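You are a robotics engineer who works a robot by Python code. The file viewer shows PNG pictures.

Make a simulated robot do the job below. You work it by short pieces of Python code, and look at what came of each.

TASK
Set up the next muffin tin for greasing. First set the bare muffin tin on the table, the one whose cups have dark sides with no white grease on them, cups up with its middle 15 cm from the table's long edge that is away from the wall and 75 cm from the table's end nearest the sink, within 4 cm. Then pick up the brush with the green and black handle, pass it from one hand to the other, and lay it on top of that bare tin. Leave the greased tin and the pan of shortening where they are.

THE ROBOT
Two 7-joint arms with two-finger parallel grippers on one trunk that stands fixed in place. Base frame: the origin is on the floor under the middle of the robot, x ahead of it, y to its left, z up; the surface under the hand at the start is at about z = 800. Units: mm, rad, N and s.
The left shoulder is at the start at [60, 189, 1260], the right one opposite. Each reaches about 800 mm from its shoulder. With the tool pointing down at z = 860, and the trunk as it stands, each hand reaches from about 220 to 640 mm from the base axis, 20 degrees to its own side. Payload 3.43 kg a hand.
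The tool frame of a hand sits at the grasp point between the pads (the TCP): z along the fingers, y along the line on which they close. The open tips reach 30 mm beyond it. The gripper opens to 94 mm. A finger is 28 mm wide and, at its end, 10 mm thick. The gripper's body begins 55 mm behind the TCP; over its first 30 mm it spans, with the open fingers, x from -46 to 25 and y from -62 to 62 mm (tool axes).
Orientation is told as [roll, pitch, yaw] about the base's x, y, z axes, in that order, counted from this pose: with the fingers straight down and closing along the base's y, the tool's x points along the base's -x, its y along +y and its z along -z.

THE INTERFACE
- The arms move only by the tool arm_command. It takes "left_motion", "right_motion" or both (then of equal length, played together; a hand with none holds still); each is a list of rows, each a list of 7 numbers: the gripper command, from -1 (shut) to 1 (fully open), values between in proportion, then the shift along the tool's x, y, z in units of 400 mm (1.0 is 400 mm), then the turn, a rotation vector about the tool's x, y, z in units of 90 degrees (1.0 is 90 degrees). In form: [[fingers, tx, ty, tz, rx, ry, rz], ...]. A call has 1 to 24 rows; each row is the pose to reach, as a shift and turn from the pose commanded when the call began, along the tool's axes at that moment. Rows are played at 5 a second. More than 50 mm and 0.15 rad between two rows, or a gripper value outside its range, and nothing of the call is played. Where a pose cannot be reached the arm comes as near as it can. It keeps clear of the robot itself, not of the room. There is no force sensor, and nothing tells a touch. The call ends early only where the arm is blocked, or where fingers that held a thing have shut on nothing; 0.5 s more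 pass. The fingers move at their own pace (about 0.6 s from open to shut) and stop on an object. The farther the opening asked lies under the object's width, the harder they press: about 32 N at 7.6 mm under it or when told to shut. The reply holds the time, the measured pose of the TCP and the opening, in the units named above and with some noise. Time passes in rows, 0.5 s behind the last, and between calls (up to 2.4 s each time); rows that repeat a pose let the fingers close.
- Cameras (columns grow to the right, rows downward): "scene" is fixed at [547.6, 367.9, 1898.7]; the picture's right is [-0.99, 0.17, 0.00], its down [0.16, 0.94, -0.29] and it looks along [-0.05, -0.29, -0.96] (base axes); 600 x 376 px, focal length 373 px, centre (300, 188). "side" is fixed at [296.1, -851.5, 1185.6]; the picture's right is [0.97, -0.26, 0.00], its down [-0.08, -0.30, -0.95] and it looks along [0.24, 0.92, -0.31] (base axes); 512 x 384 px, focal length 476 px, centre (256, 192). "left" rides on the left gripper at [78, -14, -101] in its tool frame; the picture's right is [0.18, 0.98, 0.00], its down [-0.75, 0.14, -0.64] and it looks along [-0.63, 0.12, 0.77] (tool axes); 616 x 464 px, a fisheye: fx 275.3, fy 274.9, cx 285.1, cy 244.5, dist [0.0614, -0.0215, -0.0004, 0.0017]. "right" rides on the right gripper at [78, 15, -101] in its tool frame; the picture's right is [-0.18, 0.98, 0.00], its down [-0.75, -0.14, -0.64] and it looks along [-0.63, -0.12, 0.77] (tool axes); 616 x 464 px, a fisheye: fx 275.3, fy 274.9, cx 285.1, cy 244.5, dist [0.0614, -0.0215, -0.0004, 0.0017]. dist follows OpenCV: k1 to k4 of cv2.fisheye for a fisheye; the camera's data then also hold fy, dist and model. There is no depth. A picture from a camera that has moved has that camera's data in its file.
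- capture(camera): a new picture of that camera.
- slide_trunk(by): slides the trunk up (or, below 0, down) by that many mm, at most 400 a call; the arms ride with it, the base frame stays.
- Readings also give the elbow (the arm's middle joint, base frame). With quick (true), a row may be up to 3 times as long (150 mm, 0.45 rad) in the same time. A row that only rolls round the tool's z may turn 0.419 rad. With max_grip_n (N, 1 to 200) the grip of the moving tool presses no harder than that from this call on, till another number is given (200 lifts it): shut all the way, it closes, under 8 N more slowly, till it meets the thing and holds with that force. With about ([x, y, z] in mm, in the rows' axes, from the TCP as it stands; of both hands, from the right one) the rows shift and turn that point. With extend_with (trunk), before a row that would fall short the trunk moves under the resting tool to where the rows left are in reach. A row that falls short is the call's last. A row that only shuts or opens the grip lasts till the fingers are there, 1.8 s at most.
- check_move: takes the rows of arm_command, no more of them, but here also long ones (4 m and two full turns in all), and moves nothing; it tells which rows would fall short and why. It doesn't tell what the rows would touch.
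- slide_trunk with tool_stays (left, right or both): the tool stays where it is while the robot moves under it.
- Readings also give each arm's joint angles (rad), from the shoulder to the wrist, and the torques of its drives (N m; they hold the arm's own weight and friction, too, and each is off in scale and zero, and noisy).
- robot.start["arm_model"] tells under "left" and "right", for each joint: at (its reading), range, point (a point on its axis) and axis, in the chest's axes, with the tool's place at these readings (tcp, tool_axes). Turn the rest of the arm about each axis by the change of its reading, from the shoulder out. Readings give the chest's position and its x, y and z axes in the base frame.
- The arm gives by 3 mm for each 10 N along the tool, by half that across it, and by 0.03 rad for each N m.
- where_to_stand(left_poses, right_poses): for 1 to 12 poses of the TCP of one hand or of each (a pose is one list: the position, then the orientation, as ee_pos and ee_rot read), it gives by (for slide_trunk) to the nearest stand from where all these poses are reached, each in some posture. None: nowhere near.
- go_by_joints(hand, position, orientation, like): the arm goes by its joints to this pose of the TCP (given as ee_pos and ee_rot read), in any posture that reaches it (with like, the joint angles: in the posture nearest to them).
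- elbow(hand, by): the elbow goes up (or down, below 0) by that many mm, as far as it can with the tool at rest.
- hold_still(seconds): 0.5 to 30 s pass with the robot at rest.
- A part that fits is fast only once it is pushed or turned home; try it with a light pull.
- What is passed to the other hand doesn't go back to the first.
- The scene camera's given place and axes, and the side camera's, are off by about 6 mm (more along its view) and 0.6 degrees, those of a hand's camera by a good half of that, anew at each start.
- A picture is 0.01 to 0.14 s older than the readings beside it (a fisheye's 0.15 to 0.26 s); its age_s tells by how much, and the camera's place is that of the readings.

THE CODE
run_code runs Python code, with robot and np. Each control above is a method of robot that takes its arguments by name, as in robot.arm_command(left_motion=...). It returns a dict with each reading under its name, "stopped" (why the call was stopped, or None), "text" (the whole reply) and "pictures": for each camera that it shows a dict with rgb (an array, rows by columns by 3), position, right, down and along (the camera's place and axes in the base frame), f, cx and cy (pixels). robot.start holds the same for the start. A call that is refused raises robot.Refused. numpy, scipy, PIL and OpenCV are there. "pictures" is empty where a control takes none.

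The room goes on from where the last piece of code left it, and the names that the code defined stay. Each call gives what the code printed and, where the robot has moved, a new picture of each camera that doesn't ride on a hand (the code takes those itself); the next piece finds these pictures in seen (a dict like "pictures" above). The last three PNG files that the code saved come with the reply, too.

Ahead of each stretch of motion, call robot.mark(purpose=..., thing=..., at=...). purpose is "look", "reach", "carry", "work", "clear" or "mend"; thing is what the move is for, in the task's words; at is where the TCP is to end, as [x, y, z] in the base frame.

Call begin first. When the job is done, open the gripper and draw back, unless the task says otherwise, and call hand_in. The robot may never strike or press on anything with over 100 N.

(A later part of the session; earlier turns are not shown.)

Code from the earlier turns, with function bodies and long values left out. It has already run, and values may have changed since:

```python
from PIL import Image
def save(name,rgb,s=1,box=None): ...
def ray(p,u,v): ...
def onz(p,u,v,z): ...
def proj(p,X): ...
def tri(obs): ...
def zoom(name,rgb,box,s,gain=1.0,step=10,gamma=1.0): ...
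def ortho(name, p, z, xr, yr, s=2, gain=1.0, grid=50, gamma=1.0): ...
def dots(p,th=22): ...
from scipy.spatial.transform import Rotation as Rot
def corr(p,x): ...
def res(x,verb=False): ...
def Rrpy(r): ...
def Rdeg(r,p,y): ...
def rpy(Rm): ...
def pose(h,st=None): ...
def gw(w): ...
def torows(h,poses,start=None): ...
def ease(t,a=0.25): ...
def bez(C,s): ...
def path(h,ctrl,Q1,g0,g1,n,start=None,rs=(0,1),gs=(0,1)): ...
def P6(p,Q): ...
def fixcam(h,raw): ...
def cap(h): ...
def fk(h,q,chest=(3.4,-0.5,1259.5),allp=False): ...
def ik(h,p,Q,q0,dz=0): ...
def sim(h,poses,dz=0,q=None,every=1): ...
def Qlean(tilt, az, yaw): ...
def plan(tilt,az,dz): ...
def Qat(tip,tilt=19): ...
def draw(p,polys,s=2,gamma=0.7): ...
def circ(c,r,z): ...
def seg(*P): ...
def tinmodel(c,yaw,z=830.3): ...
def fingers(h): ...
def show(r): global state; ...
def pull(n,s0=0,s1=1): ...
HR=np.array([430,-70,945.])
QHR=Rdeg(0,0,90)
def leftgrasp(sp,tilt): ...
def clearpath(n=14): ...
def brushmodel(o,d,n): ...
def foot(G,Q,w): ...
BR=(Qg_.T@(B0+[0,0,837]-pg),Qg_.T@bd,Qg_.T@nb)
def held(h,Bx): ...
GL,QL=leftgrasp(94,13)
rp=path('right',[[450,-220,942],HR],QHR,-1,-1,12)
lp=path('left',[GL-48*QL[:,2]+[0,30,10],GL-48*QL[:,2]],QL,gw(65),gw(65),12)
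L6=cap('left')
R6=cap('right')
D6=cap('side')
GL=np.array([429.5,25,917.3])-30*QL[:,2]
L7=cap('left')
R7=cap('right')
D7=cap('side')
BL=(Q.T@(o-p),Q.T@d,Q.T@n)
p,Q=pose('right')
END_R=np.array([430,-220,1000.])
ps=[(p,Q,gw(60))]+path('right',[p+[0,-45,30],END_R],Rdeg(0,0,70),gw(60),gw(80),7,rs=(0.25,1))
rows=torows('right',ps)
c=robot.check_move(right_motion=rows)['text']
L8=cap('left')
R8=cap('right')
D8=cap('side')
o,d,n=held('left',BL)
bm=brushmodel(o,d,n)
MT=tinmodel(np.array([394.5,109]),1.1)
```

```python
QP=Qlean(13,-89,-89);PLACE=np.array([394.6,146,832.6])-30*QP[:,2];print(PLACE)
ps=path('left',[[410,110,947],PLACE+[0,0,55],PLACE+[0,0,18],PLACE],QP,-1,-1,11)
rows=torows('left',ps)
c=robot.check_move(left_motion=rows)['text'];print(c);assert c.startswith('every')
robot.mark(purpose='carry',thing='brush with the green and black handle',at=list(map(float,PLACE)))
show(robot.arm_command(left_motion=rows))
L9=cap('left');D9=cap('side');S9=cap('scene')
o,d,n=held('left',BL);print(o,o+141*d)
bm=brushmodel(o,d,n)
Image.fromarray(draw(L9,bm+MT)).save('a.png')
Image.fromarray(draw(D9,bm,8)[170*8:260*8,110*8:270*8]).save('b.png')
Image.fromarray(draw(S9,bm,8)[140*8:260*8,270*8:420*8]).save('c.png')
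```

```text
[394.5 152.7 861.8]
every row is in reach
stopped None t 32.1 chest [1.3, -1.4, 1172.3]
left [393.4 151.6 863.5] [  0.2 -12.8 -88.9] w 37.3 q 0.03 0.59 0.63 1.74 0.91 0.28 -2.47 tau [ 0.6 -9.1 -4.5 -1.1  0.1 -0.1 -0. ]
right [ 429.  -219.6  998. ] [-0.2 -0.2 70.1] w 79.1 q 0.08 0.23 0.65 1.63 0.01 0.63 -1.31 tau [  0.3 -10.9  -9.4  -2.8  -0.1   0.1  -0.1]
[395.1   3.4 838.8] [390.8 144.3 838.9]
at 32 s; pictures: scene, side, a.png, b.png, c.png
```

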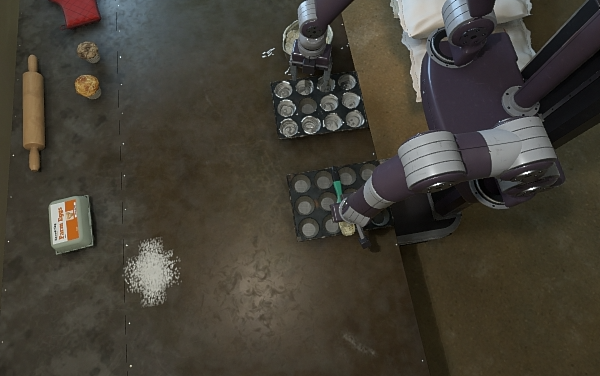

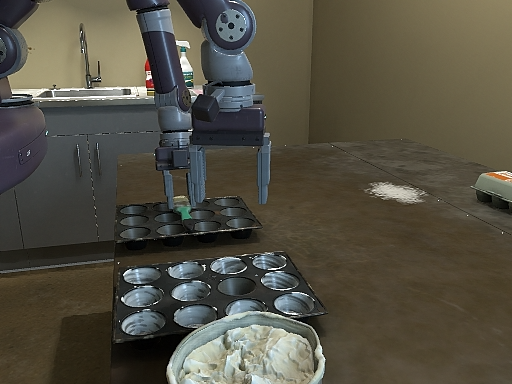

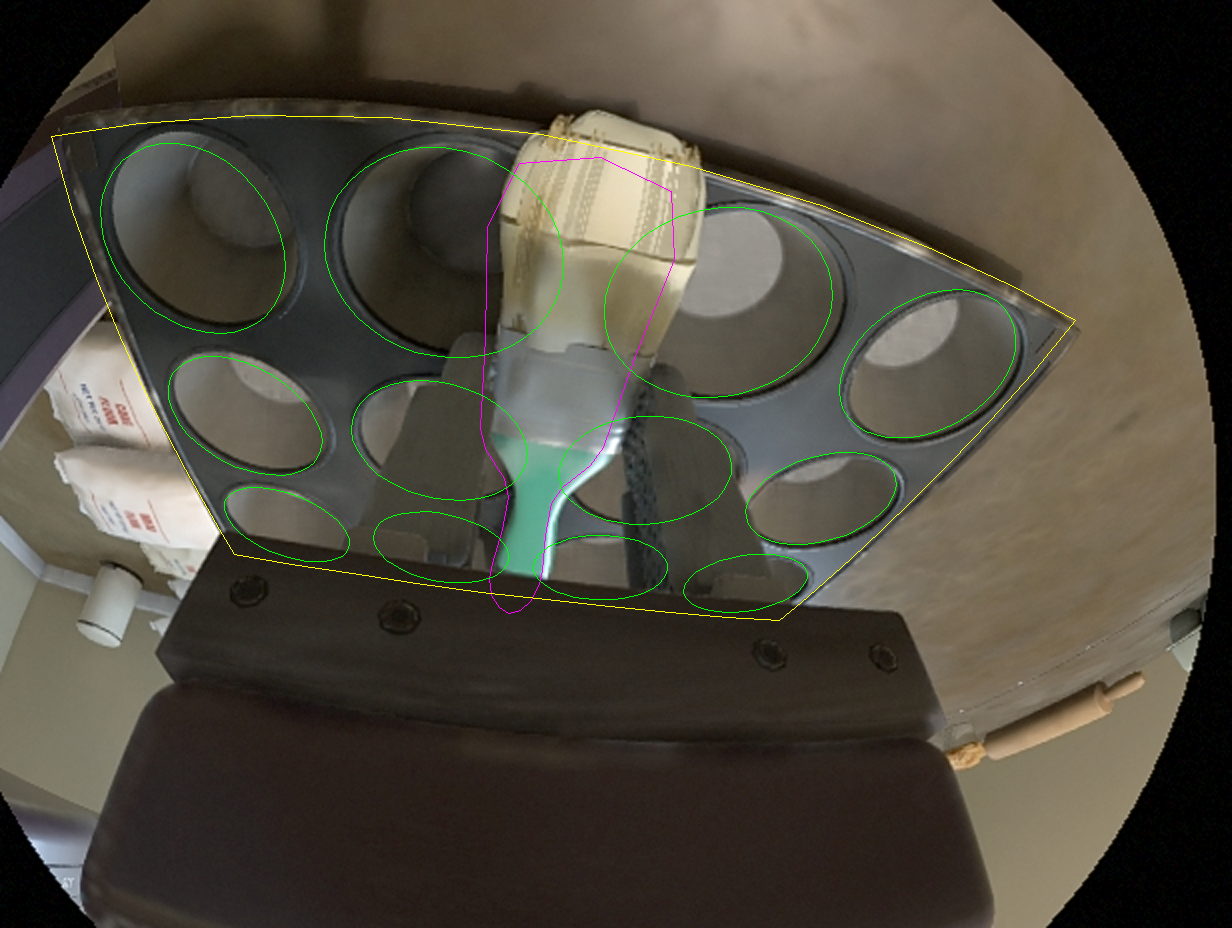

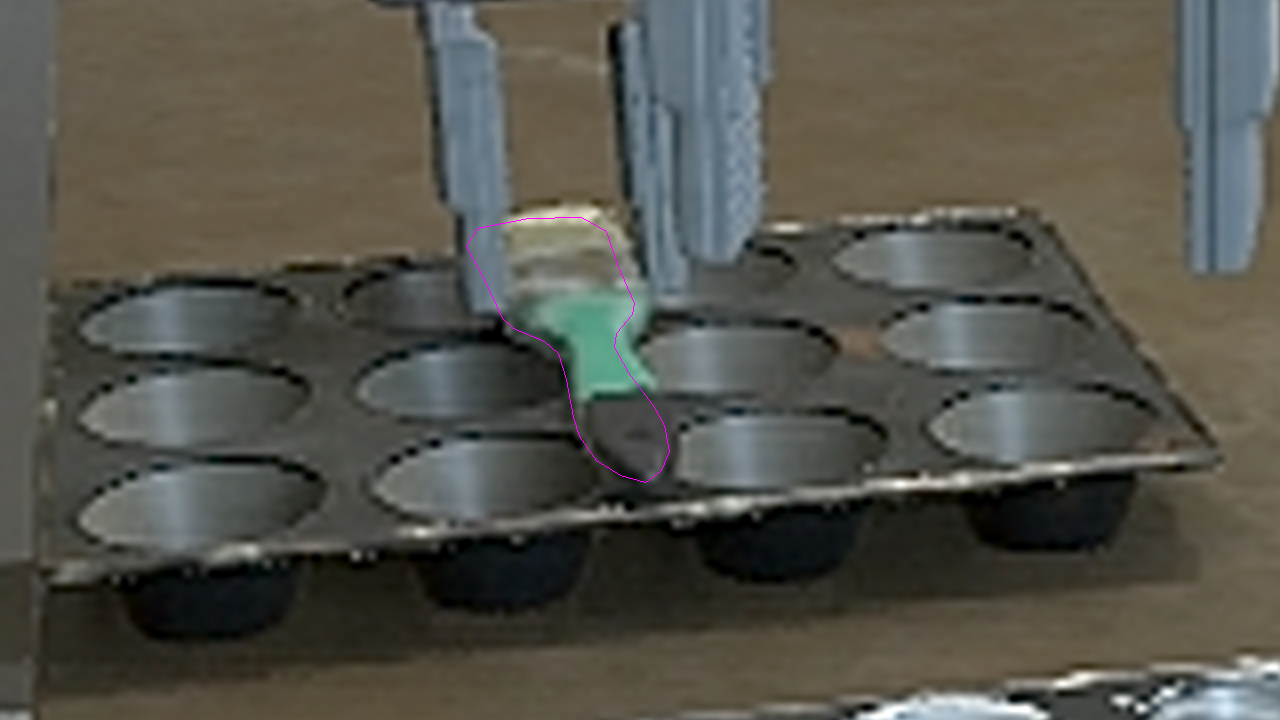

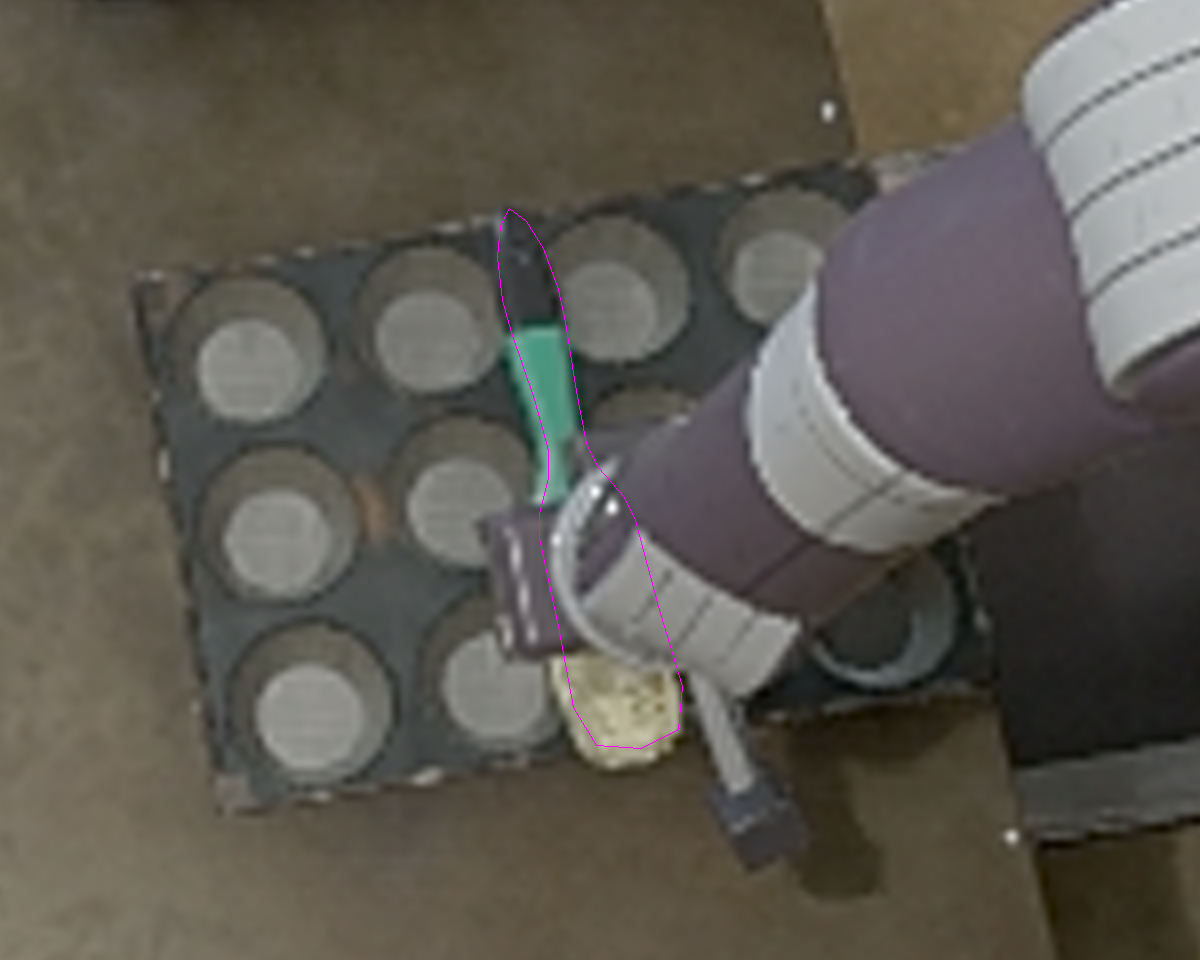

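```python
p,Q=pose('left');END_L=np.array([440,270,1040.])
ps=[(p,Q,gw(62))]+path('left',[p-90*Q[:,2],END_L+[-20,-50,-10],END_L],Rdeg(0,0,-25),gw(62),1,13,rs=(0.12,1),gs=(0.15,1))
rows=torows('left',ps)
print(max(np.linalg.norm(Rot.from_matrix(a[1].T@b[1]).as_rotvec()) for a,b in zip(ps[:-1],ps[1:])))
c=robot.check_move(left_motion=rows)['text'];print(c);assert c.startswith('every')
robot.mark(purpose='clear',thing='brush with the green and black handle',at=list(map(float,END_L)))
show(robot.arm_command(left_motion=rows))
LA=cap('left');DA=cap('side');SA=cap('scene')
ortho('a.png',SA,830,(200,700),(-560,340),2,gamma=0.7)
ortho('b.png',LA,801,(150,800),(-100,1000),1.5,gamma=0.7)
zoom('c.png',DA['rgb'],(100,170,340,384),5,gamma=0.7)
```

```text
0.13230287912221964
every row is in reach
stopped None t 35.6 chest [2.1, -0.0, 1169.4]
left [ 440.8  271.1 1037.6] [ -0.1  -0.2 -24.9] w 91.4 q 0.22 0.47 0.08 1.88 0.01 0.70 -0.66 tau [  0.6 -12.7  -6.8  -3.9   0.1   0.1   0. ]
right [ 430.2 -218.6  998.4] [-0.2 -0.1 70.1] w 79.1 q 0.08 0.23 0.64 1.63 0.01 0.63 -1.31 tau [  0.5 -11.7  -9.   -2.7  -0.1   0.   -0.1]
at 36 s; pictures: scene, side, a.png, b.png, c.png
```

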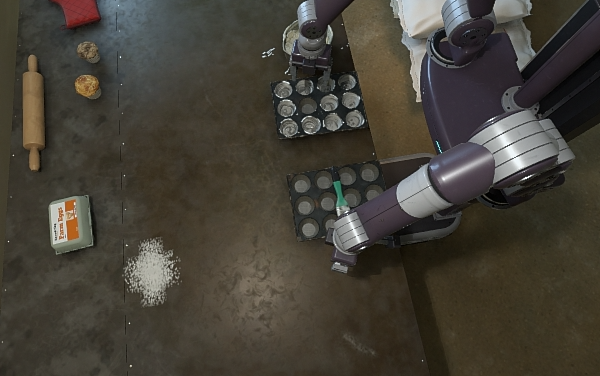

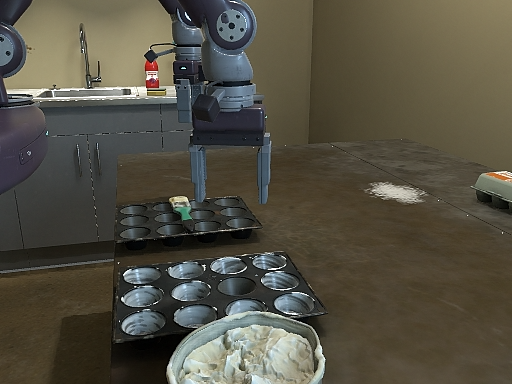

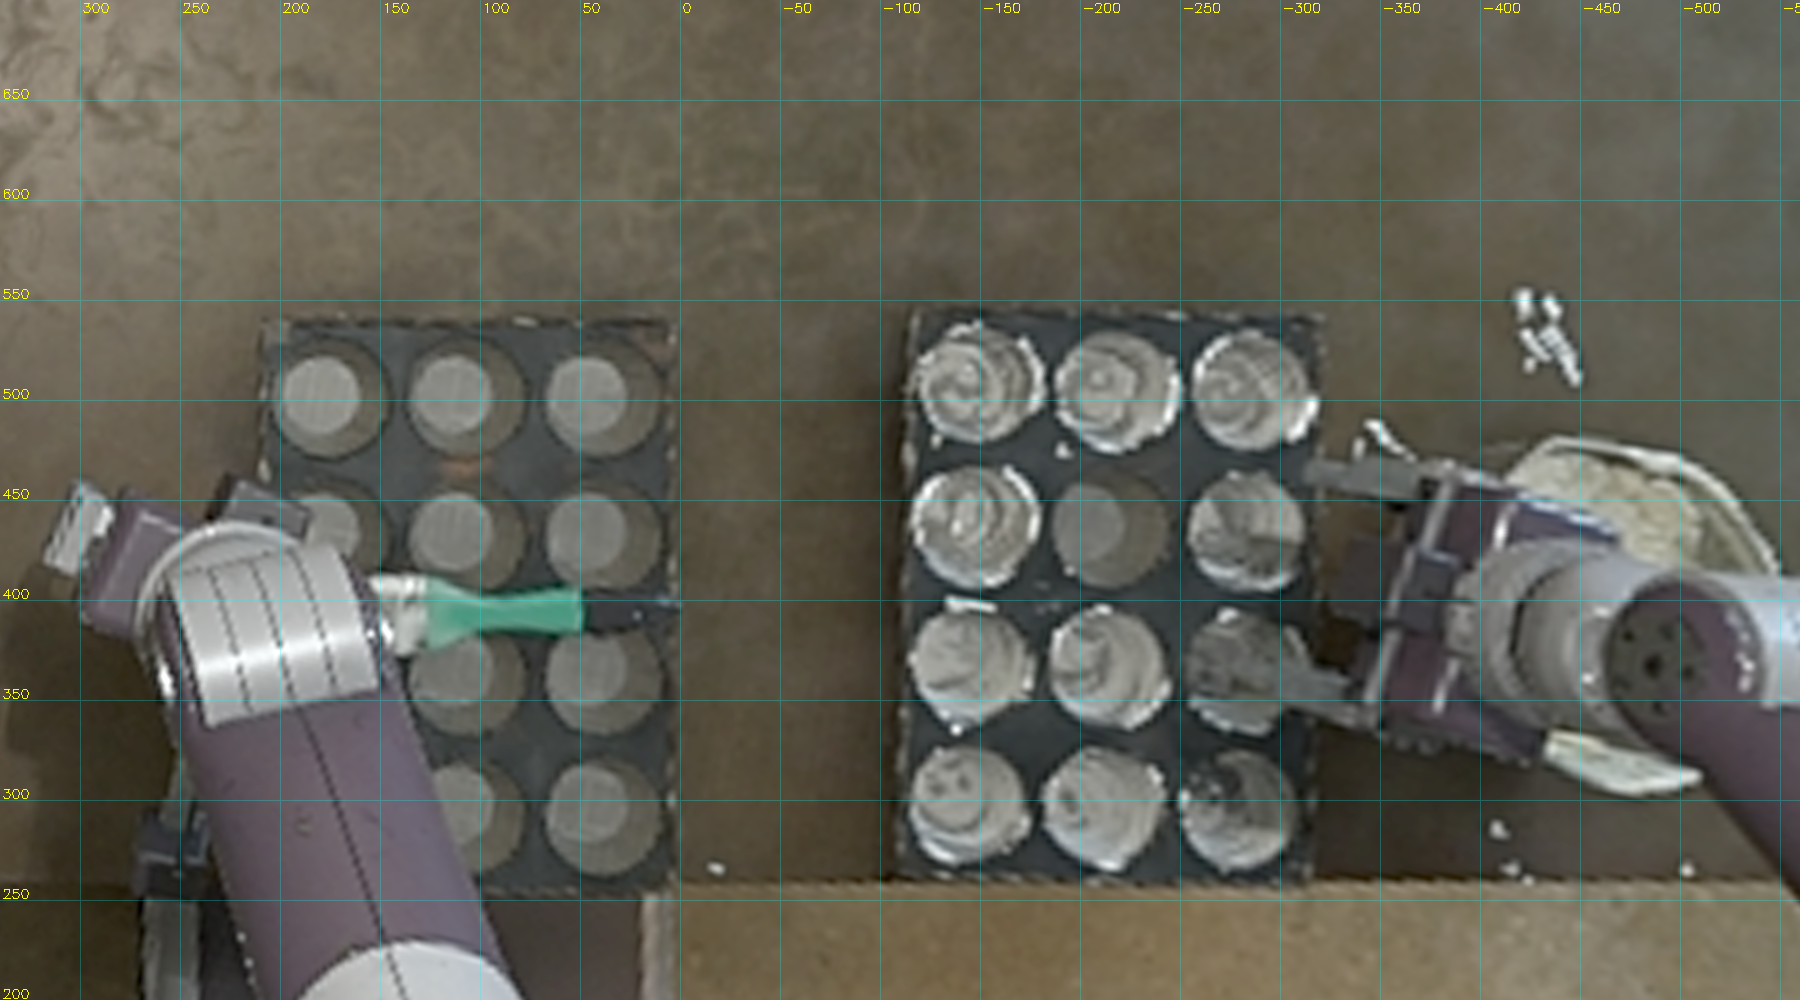

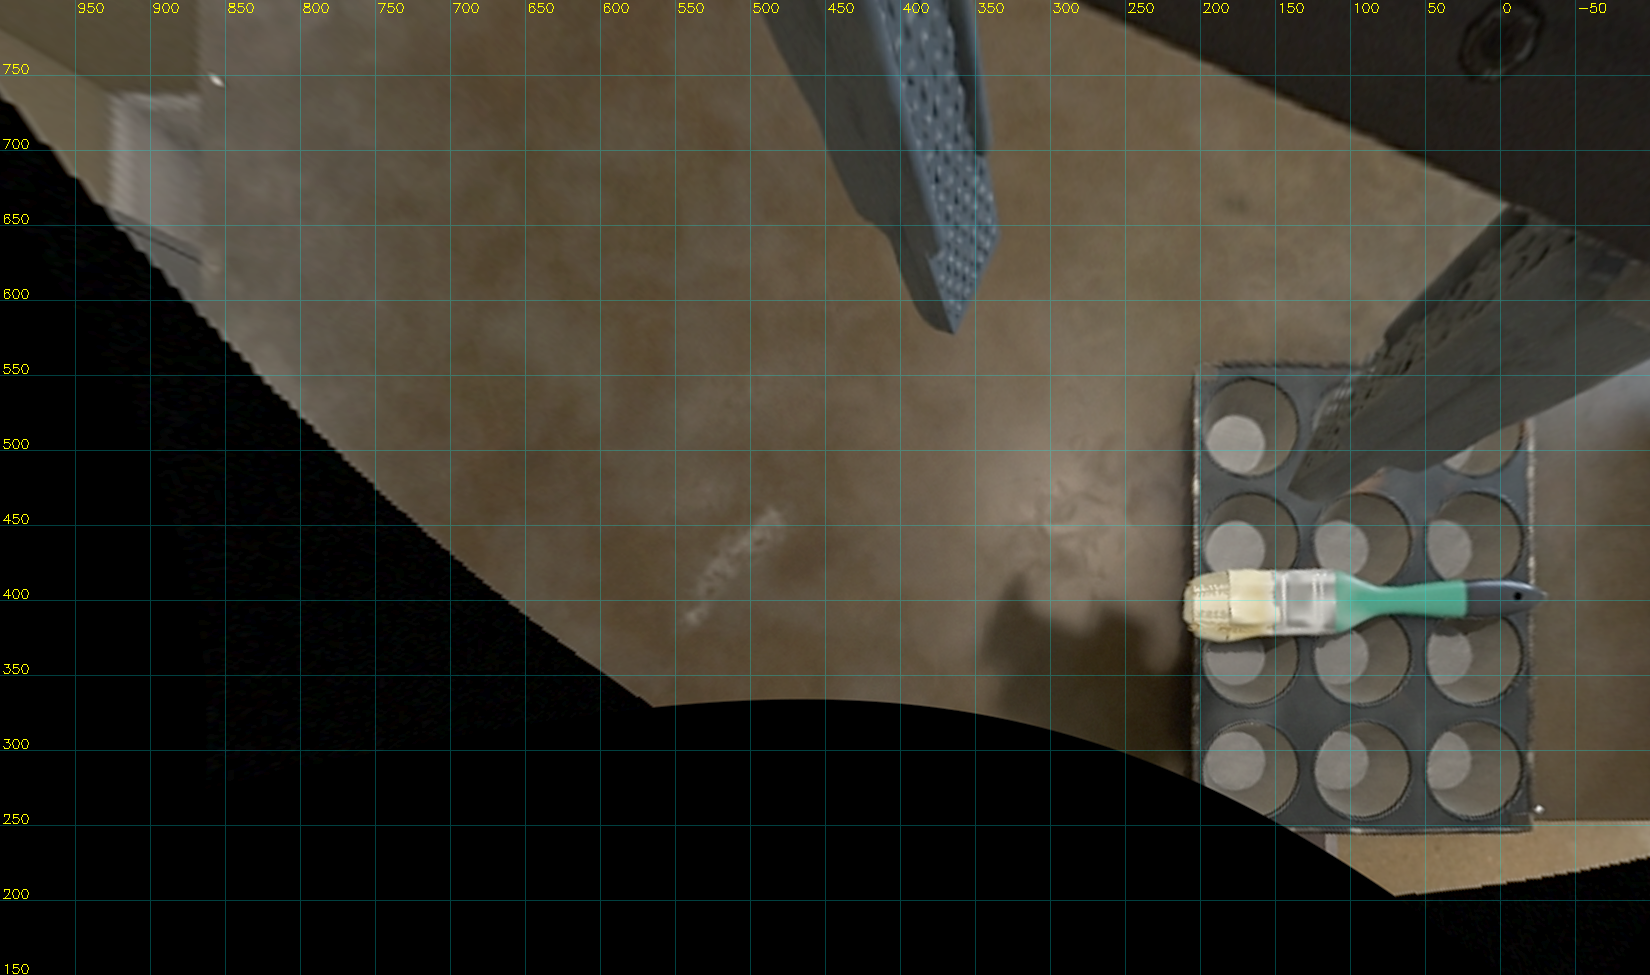

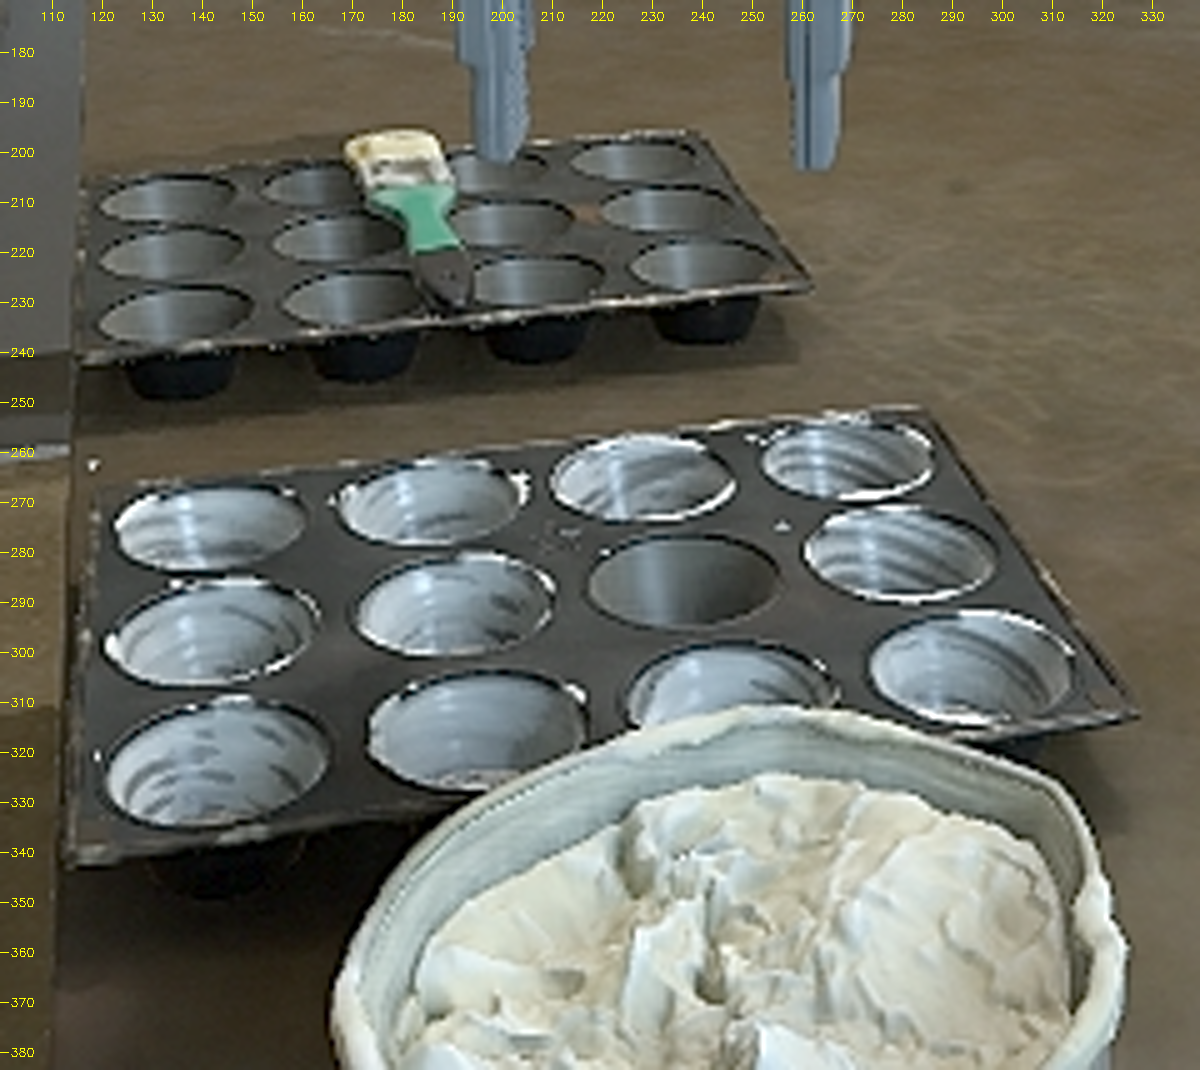

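Request:
hand_in()

```text
Handed in.
```

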